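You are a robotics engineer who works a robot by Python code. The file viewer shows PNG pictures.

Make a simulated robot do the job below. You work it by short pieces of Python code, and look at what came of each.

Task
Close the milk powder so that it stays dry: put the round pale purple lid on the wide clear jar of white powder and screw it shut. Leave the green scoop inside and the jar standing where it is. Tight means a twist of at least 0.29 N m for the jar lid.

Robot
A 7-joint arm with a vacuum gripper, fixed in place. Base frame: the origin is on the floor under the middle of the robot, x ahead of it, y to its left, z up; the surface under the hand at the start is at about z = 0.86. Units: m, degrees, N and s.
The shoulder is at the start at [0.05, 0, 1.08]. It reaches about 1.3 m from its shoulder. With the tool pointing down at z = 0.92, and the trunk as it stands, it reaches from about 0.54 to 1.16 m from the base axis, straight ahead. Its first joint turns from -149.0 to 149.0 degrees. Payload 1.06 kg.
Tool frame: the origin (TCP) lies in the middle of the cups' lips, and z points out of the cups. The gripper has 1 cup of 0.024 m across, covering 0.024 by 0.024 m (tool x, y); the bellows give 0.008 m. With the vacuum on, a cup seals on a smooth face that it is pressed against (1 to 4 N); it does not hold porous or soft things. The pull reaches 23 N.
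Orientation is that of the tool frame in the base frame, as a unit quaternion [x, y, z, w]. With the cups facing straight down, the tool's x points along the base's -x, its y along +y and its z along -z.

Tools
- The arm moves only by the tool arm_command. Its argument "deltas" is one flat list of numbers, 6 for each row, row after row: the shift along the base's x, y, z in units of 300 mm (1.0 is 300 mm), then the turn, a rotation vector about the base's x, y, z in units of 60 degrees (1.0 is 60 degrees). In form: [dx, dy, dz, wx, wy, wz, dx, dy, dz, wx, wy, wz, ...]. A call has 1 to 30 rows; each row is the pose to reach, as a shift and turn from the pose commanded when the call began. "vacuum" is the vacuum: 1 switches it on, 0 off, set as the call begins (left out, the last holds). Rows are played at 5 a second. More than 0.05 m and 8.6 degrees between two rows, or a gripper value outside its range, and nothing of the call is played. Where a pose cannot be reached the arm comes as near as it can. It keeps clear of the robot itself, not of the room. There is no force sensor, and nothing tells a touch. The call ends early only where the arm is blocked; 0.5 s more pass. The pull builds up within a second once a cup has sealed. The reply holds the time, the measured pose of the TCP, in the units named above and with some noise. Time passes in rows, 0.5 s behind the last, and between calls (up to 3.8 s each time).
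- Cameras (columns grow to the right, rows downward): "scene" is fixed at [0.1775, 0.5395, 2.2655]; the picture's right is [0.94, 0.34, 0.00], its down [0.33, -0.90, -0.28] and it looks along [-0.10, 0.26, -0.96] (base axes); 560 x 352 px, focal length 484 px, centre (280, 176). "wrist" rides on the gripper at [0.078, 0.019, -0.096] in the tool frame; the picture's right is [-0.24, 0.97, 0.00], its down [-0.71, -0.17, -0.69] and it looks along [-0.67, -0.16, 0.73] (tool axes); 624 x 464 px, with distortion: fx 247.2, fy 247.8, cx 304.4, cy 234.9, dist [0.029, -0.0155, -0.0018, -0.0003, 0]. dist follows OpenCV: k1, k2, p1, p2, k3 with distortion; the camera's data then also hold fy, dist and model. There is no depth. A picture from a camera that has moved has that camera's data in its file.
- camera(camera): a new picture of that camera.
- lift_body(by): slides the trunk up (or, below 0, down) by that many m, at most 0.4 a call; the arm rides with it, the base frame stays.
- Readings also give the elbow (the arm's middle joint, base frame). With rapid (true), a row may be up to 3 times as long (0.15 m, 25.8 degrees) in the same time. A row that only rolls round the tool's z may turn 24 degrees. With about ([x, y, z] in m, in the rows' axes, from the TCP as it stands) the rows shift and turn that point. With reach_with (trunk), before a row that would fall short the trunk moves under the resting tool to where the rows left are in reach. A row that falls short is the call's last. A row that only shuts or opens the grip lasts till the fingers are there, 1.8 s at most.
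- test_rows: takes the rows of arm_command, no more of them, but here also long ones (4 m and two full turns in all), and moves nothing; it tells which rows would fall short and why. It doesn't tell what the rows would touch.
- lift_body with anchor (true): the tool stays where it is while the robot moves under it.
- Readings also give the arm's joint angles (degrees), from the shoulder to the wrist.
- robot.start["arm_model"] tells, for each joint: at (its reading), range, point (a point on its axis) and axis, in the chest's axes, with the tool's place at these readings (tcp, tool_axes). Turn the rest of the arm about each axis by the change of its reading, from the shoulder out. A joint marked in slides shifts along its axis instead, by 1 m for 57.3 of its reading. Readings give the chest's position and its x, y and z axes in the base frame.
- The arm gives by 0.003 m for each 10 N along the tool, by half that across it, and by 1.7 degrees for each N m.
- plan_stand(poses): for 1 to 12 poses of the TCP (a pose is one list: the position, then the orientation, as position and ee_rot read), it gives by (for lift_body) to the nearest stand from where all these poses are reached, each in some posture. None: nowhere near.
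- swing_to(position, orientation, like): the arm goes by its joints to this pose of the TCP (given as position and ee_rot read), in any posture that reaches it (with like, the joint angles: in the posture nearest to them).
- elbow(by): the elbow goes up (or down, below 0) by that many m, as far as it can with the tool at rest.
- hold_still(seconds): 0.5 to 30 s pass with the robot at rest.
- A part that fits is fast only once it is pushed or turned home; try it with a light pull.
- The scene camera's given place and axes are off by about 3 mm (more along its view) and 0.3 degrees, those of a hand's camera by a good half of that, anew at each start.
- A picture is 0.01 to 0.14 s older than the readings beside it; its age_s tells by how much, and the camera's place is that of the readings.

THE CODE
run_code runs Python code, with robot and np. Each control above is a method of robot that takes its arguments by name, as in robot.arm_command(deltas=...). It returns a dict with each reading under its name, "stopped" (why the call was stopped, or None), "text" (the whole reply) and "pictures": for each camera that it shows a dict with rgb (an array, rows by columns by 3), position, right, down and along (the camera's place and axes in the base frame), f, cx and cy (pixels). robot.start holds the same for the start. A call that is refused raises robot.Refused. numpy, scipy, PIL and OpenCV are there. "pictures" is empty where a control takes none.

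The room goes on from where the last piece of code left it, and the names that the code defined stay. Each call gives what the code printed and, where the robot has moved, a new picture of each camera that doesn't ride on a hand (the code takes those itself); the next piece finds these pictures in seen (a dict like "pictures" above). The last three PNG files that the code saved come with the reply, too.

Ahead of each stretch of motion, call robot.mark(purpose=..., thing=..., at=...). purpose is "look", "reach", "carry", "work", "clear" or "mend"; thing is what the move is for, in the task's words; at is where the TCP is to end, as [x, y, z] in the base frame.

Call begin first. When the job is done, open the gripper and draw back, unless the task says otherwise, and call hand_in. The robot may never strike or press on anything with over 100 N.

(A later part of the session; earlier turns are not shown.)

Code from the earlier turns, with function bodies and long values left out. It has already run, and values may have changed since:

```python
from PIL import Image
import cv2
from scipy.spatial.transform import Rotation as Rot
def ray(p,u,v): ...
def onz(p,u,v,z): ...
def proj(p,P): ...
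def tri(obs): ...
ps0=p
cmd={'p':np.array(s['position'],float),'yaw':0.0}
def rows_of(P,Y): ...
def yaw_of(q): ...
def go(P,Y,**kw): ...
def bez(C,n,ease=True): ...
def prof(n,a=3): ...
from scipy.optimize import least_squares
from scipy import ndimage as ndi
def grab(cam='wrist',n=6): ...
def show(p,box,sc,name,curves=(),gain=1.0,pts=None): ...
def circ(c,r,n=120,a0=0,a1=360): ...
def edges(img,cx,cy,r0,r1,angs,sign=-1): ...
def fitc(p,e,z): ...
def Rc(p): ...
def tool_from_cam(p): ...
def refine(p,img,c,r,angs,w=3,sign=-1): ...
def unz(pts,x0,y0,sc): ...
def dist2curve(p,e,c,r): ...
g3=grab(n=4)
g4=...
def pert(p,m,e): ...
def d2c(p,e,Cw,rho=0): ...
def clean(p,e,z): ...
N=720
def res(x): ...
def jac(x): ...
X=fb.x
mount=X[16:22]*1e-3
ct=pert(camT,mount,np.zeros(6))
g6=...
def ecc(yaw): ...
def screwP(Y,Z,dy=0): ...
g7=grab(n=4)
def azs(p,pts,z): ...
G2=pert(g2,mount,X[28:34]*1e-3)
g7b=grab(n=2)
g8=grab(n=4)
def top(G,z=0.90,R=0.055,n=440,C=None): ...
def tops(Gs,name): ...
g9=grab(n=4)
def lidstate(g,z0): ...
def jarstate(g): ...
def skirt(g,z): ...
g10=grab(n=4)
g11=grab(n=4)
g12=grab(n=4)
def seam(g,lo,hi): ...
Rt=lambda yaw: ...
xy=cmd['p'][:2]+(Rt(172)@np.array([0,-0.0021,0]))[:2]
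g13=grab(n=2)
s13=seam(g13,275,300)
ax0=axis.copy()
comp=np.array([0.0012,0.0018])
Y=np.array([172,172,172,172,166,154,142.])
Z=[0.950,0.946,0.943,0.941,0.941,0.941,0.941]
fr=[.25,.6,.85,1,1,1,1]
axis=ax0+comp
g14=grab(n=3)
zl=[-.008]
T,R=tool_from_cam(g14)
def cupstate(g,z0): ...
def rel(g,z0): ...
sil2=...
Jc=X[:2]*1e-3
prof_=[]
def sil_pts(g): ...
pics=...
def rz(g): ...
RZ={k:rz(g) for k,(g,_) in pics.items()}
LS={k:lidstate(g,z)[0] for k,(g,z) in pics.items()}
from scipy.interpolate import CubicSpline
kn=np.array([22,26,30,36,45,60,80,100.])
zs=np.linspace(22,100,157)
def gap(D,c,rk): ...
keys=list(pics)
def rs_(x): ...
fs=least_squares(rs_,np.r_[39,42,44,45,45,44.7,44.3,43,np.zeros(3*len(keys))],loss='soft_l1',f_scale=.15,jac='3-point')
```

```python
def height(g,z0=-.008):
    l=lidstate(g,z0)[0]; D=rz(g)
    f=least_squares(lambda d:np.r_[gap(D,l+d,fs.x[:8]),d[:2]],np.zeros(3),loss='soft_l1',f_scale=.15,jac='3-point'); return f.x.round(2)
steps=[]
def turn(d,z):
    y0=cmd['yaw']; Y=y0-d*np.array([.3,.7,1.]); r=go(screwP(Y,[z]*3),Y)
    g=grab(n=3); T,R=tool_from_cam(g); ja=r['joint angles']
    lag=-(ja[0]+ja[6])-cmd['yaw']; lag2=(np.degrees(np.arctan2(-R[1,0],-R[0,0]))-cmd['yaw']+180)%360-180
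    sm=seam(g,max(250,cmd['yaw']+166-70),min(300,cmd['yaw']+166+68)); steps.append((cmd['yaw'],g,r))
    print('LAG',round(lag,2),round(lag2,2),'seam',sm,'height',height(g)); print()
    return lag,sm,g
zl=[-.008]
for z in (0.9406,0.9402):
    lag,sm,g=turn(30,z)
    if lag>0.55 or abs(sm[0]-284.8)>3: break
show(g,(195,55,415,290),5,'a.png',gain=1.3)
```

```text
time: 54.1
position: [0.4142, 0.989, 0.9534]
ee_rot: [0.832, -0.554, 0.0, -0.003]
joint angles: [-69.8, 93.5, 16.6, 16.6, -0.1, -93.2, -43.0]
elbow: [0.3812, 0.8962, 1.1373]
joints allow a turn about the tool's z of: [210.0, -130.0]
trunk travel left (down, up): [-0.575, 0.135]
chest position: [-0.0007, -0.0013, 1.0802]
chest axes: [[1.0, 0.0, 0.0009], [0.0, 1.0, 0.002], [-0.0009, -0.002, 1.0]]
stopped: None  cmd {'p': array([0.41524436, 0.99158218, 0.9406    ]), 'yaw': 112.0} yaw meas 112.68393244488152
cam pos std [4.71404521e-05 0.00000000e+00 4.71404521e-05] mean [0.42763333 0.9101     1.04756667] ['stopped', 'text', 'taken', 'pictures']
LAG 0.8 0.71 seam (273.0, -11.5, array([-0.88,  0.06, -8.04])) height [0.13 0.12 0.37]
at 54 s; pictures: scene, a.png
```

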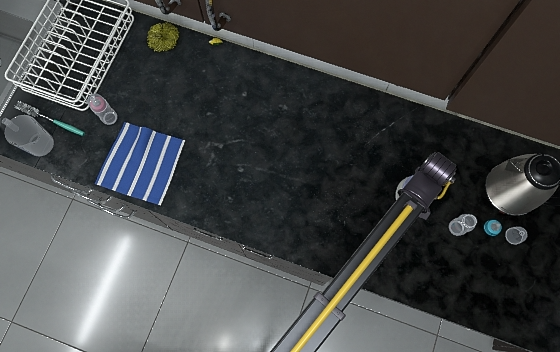

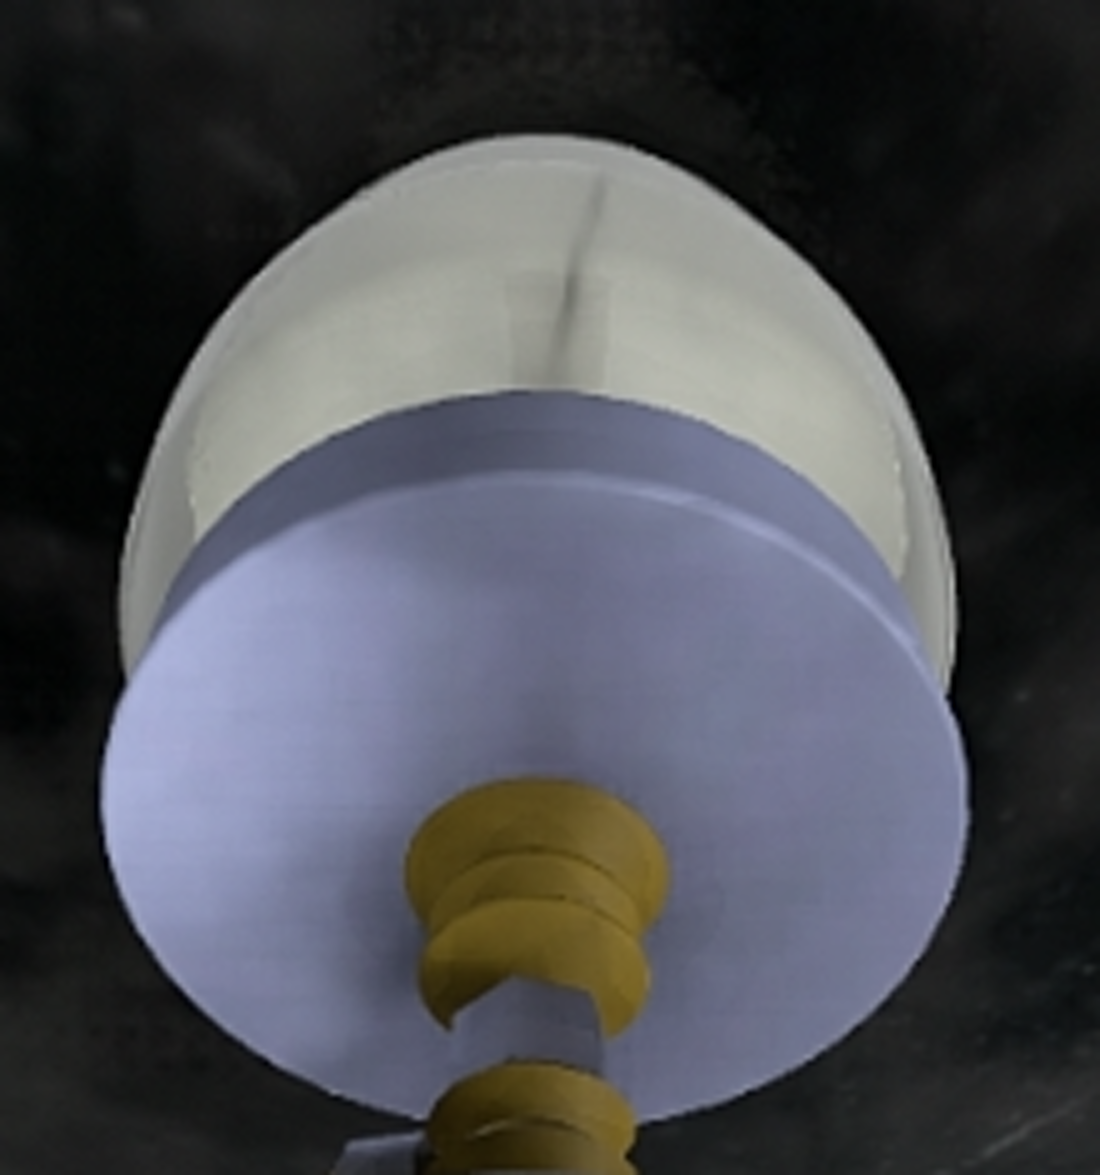

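```python
axis=axis+[0.0004,0.0006]
Y=np.array([112,112,108,104,101.]); Z=[0.938,0.9362,0.9362,0.9362,0.9362]
r=go(screwP(Y,Z),Y)
g16=grab(n=3); T,R=tool_from_cam(g16); ja=r['joint angles']
print('LAG',-(ja[0]+ja[6])-cmd['yaw'],np.degrees(np.arctan2(-R[1,0],-R[0,0]))-cmd['yaw'],'seam',seam(g16,250,290),'height',height(g16))
show(g16,(195,55,415,290),5,'a.png',gain=1.3)
```

```text
time: 59.5
position: [0.4145, 0.9895, 0.9532]
ee_rot: [0.777, -0.63, 0.0, -0.004]
joint angles: [-69.8, 93.4, 16.6, 16.6, -0.1, -93.2, -32.1]
elbow: [0.3801, 0.9011, 1.1356]
joints allow a turn about the tool's z of: [200.0, -140.0]
trunk travel left (down, up): [-0.575, 0.135]
chest position: [-0.0009, -0.0017, 1.0802]
chest axes: [[1.0, 0.0002, 0.0011], [-0.0002, 1.0, 0.0024], [-0.0011, -0.0024, 1.0]]
stopped: None  cmd {'p': array([0.41545002, 0.9921566 , 0.9362    ]), 'yaw': 101.0} yaw meas 101.92987057097861
cam pos std [8.16496581e-05 1.11022302e-16 0.00000000e+00] mean [0.4127 0.9096 1.0483] ['stopped', 'text', 'taken', 'pictures']
LAG 0.9000000000000057 0.7982413686923024 seam (265.0, -8.7, array([-0.88,  0.03, -8.21])) height [0.07 0.11 0.32]
at 60 s; pictures: scene, a.png
```

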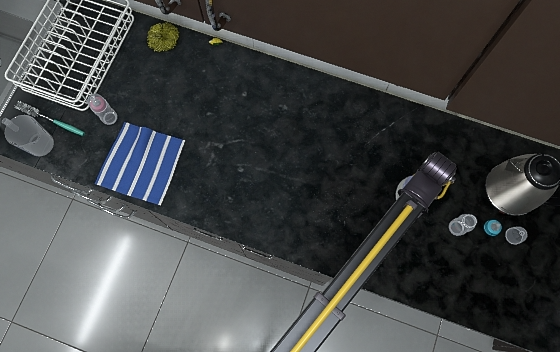

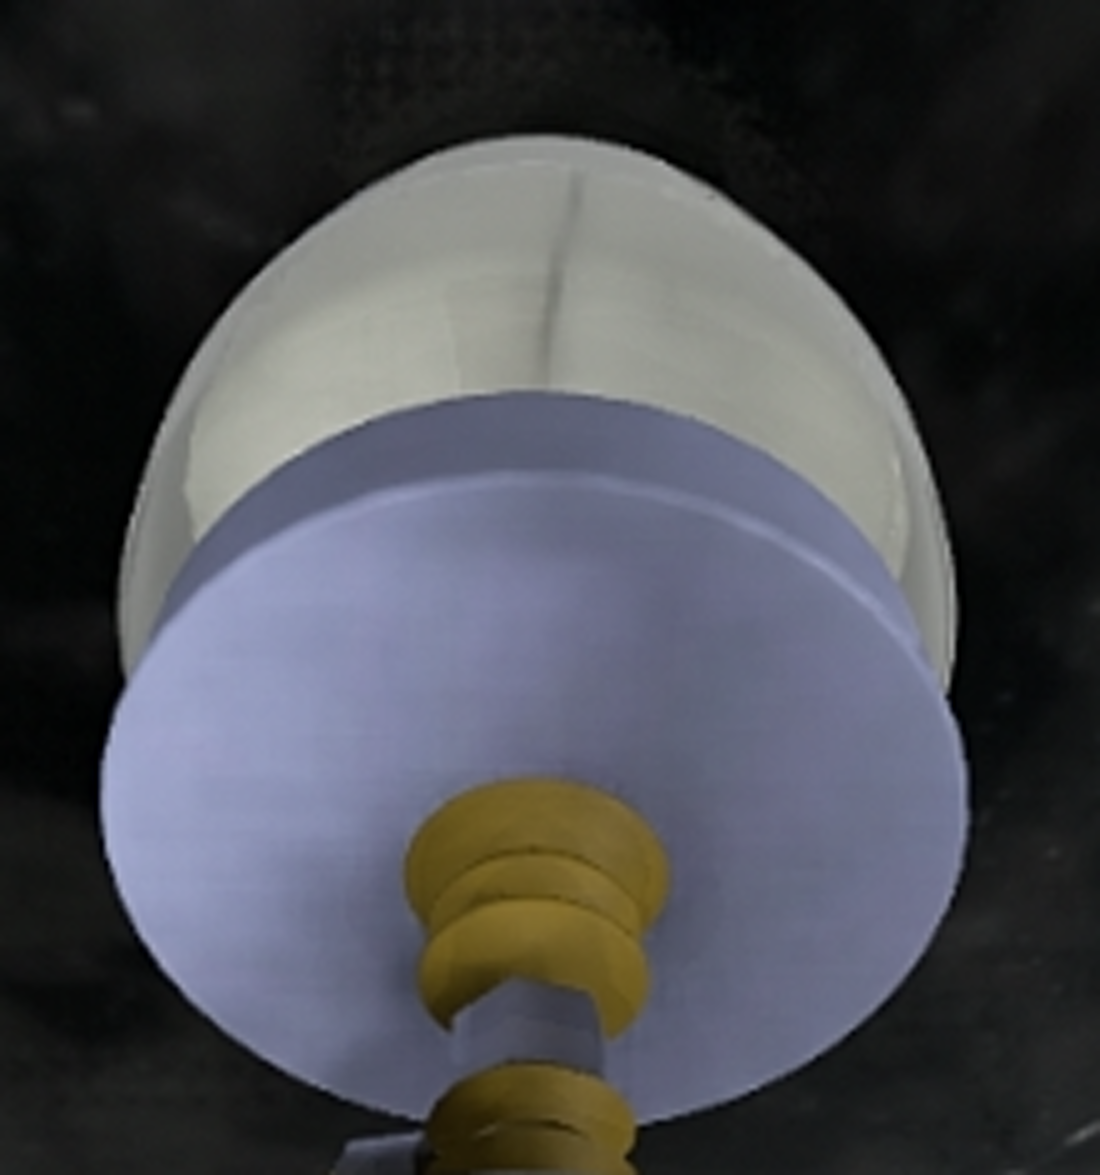

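```python
robot.mark(purpose='clear',thing='round pale purple lid',at=[0.30,0.88,1.04])
p0=cmd['p'].copy(); free=np.r_[ax0-ecc(101),0.954]
P=[p0+(free-p0)*f_ for f_ in (.35,.7,1.)]+[np.r_[free[:2],0.959],np.r_[free[:2],0.968]]
Pb,u=bez([P[-1],np.r_[free[:2],1.03],[0.37,0.945,1.04],[0.30,0.88,1.04]],8)
P=P+list(Pb); Y=[101.2,101.5]+[101.8]*(len(P)-2)
r=go(P,Y,vacuum=0)
g17=grab(n=3); gs2=grab('scene',6)
Image.fromarray(g17['rgb'].astype(np.uint8)).resize((1248,928),Image.BICUBIC).save('a.png')
q=proj(pert(g17,mount,np.zeros(6)),[0.414,0.989,0.92])[0].astype(int)
show(g17,(max(q[0]-70,0),max(q[1]-70,0),q[0]+70,min(q[1]+70,464)),8,'b.png',gain=1.4)
a=[cv2.resize(np.clip(x['rgb'],0,255).astype(np.uint8)[150:260,385:550],None,fx=5,fy=5,interpolation=cv2.INTER_CUBIC) for x in (ps0,gs2)]
Image.fromarray(np.hstack(a)).save('c.png')
```

```text
time: 62.8
position: [0.3, 0.8806, 1.0399]
ee_rot: [0.776, -0.631, 0.002, 0.0]
joint angles: [-74.2, 99.5, 12.8, 12.8, -0.2, -99.4, -27.5]
elbow: [0.2731, 0.785, 1.2154]
joints allow a turn about the tool's z of: [200.0, -140.0]
trunk travel left (down, up): [-0.575, 0.135]
chest position: [0.0004, 0.0001, 1.0798]
chest axes: [[1.0, 0.0, 0.0], [0.0, 1.0, -0.0003], [0.0, 0.0003, 1.0]]
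stopped: None  cmd {'p': array([0.3 , 0.88, 1.04]), 'yaw': 101.8} yaw meas 101.76759737000879
cam pos std [0. 0. 0.] mean [0.2981 0.7992 1.135 ] ['stopped', 'text', 'taken', 'pictures']
cam pos std [0. 0. 0.] mean [0.1775 0.5395 2.2655] ['stopped', 'text', 'taken', 'pictures']
at 63 s; pictures: scene, a.png, b.png, c.png
```

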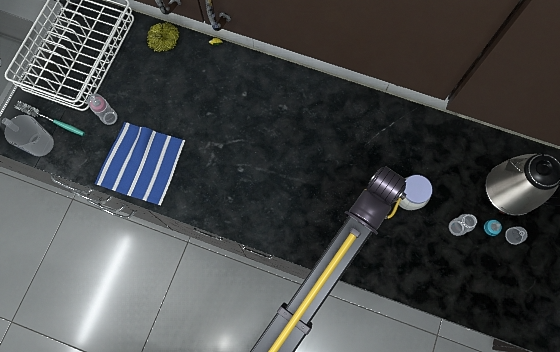

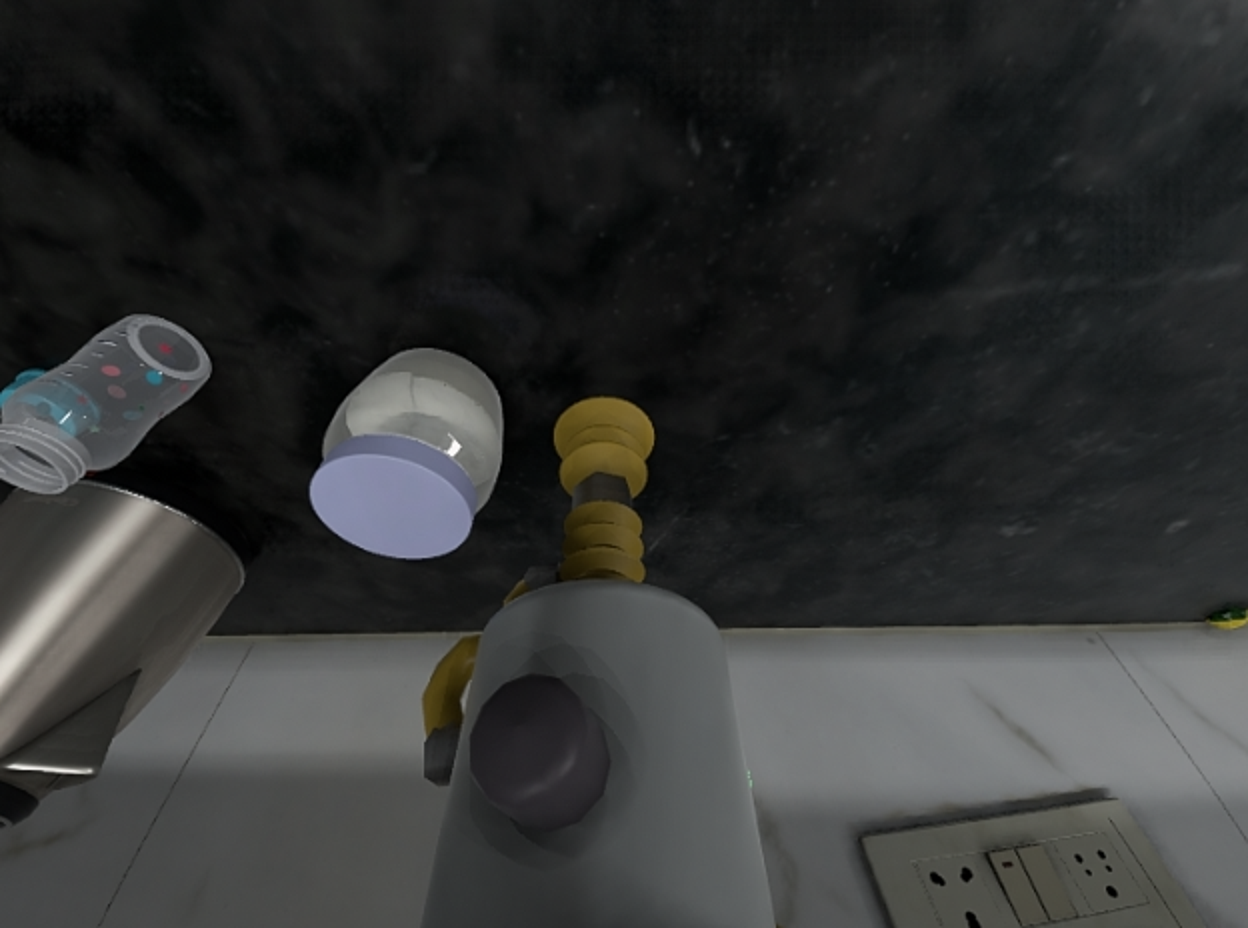

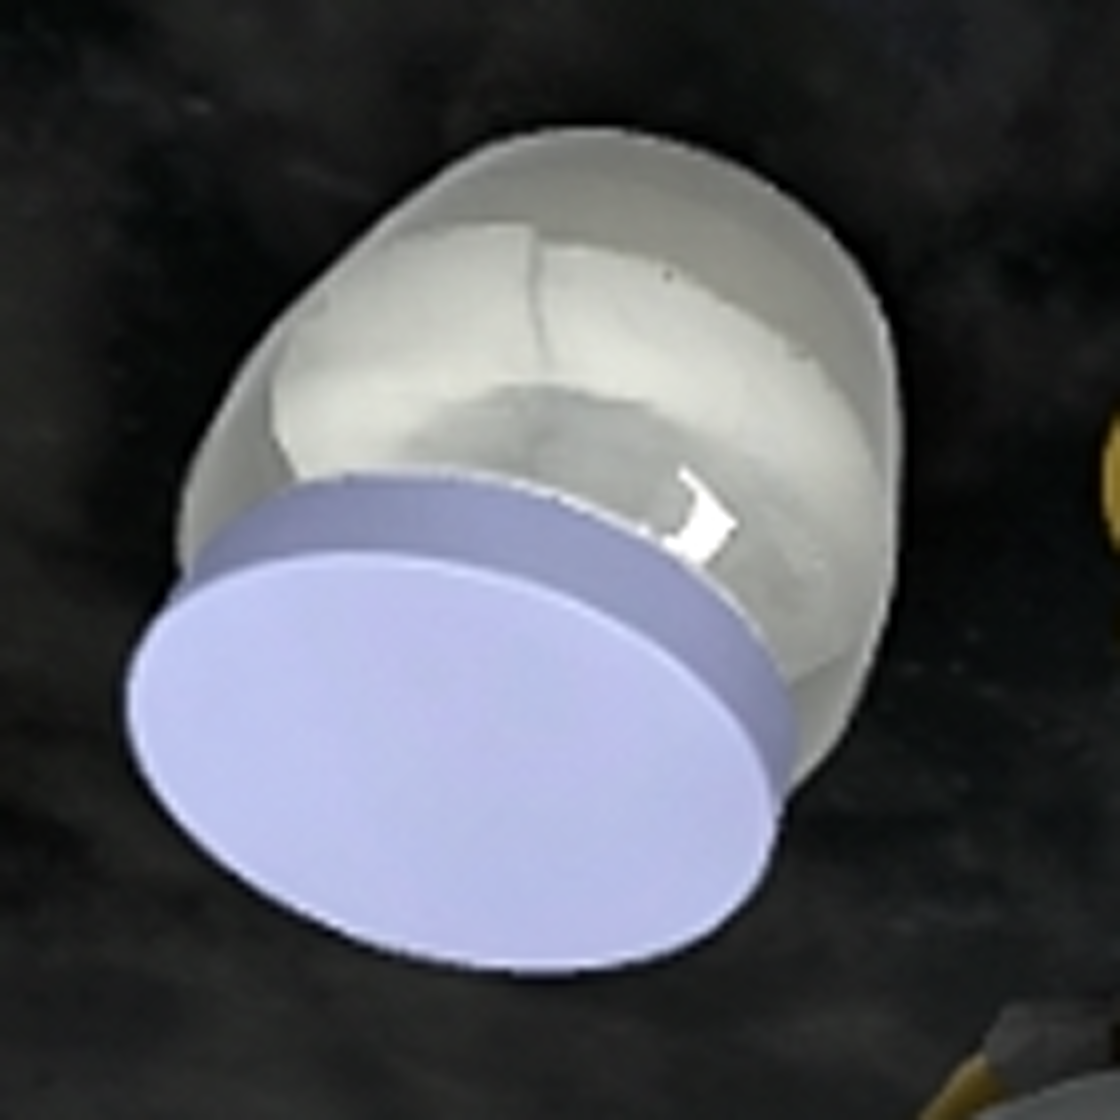

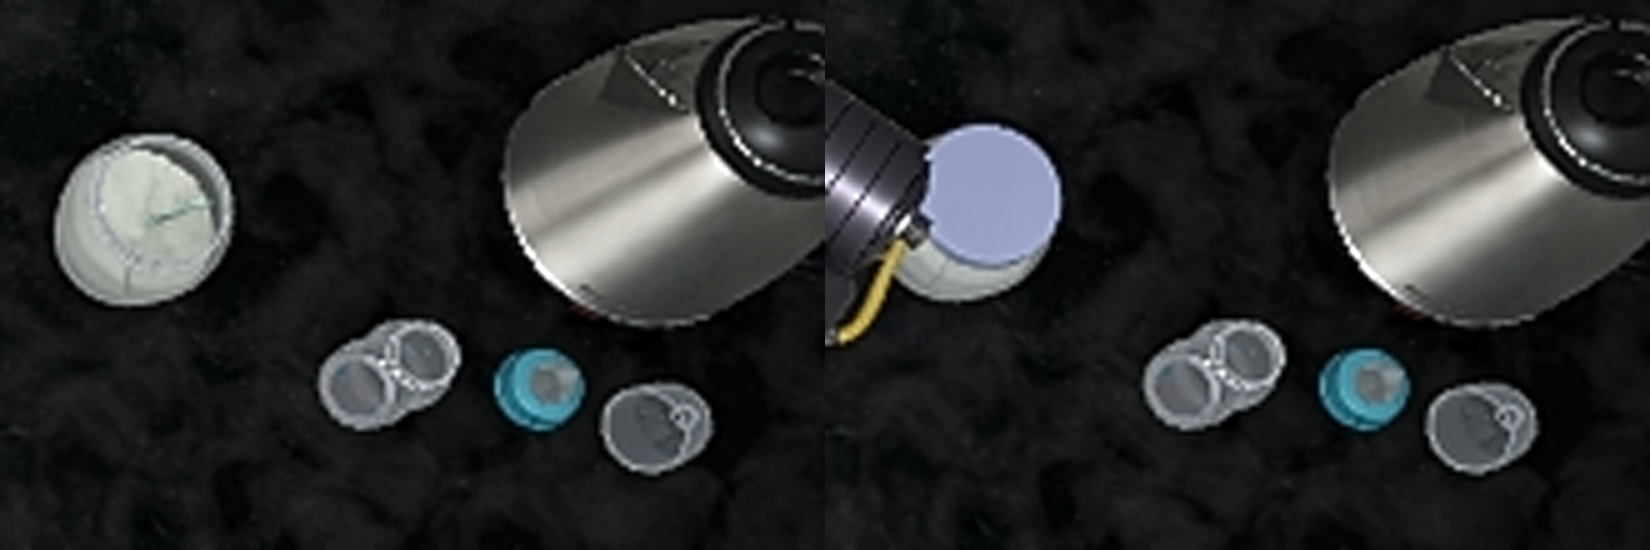

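Request:
hand_in()

```text
Handed in.
```

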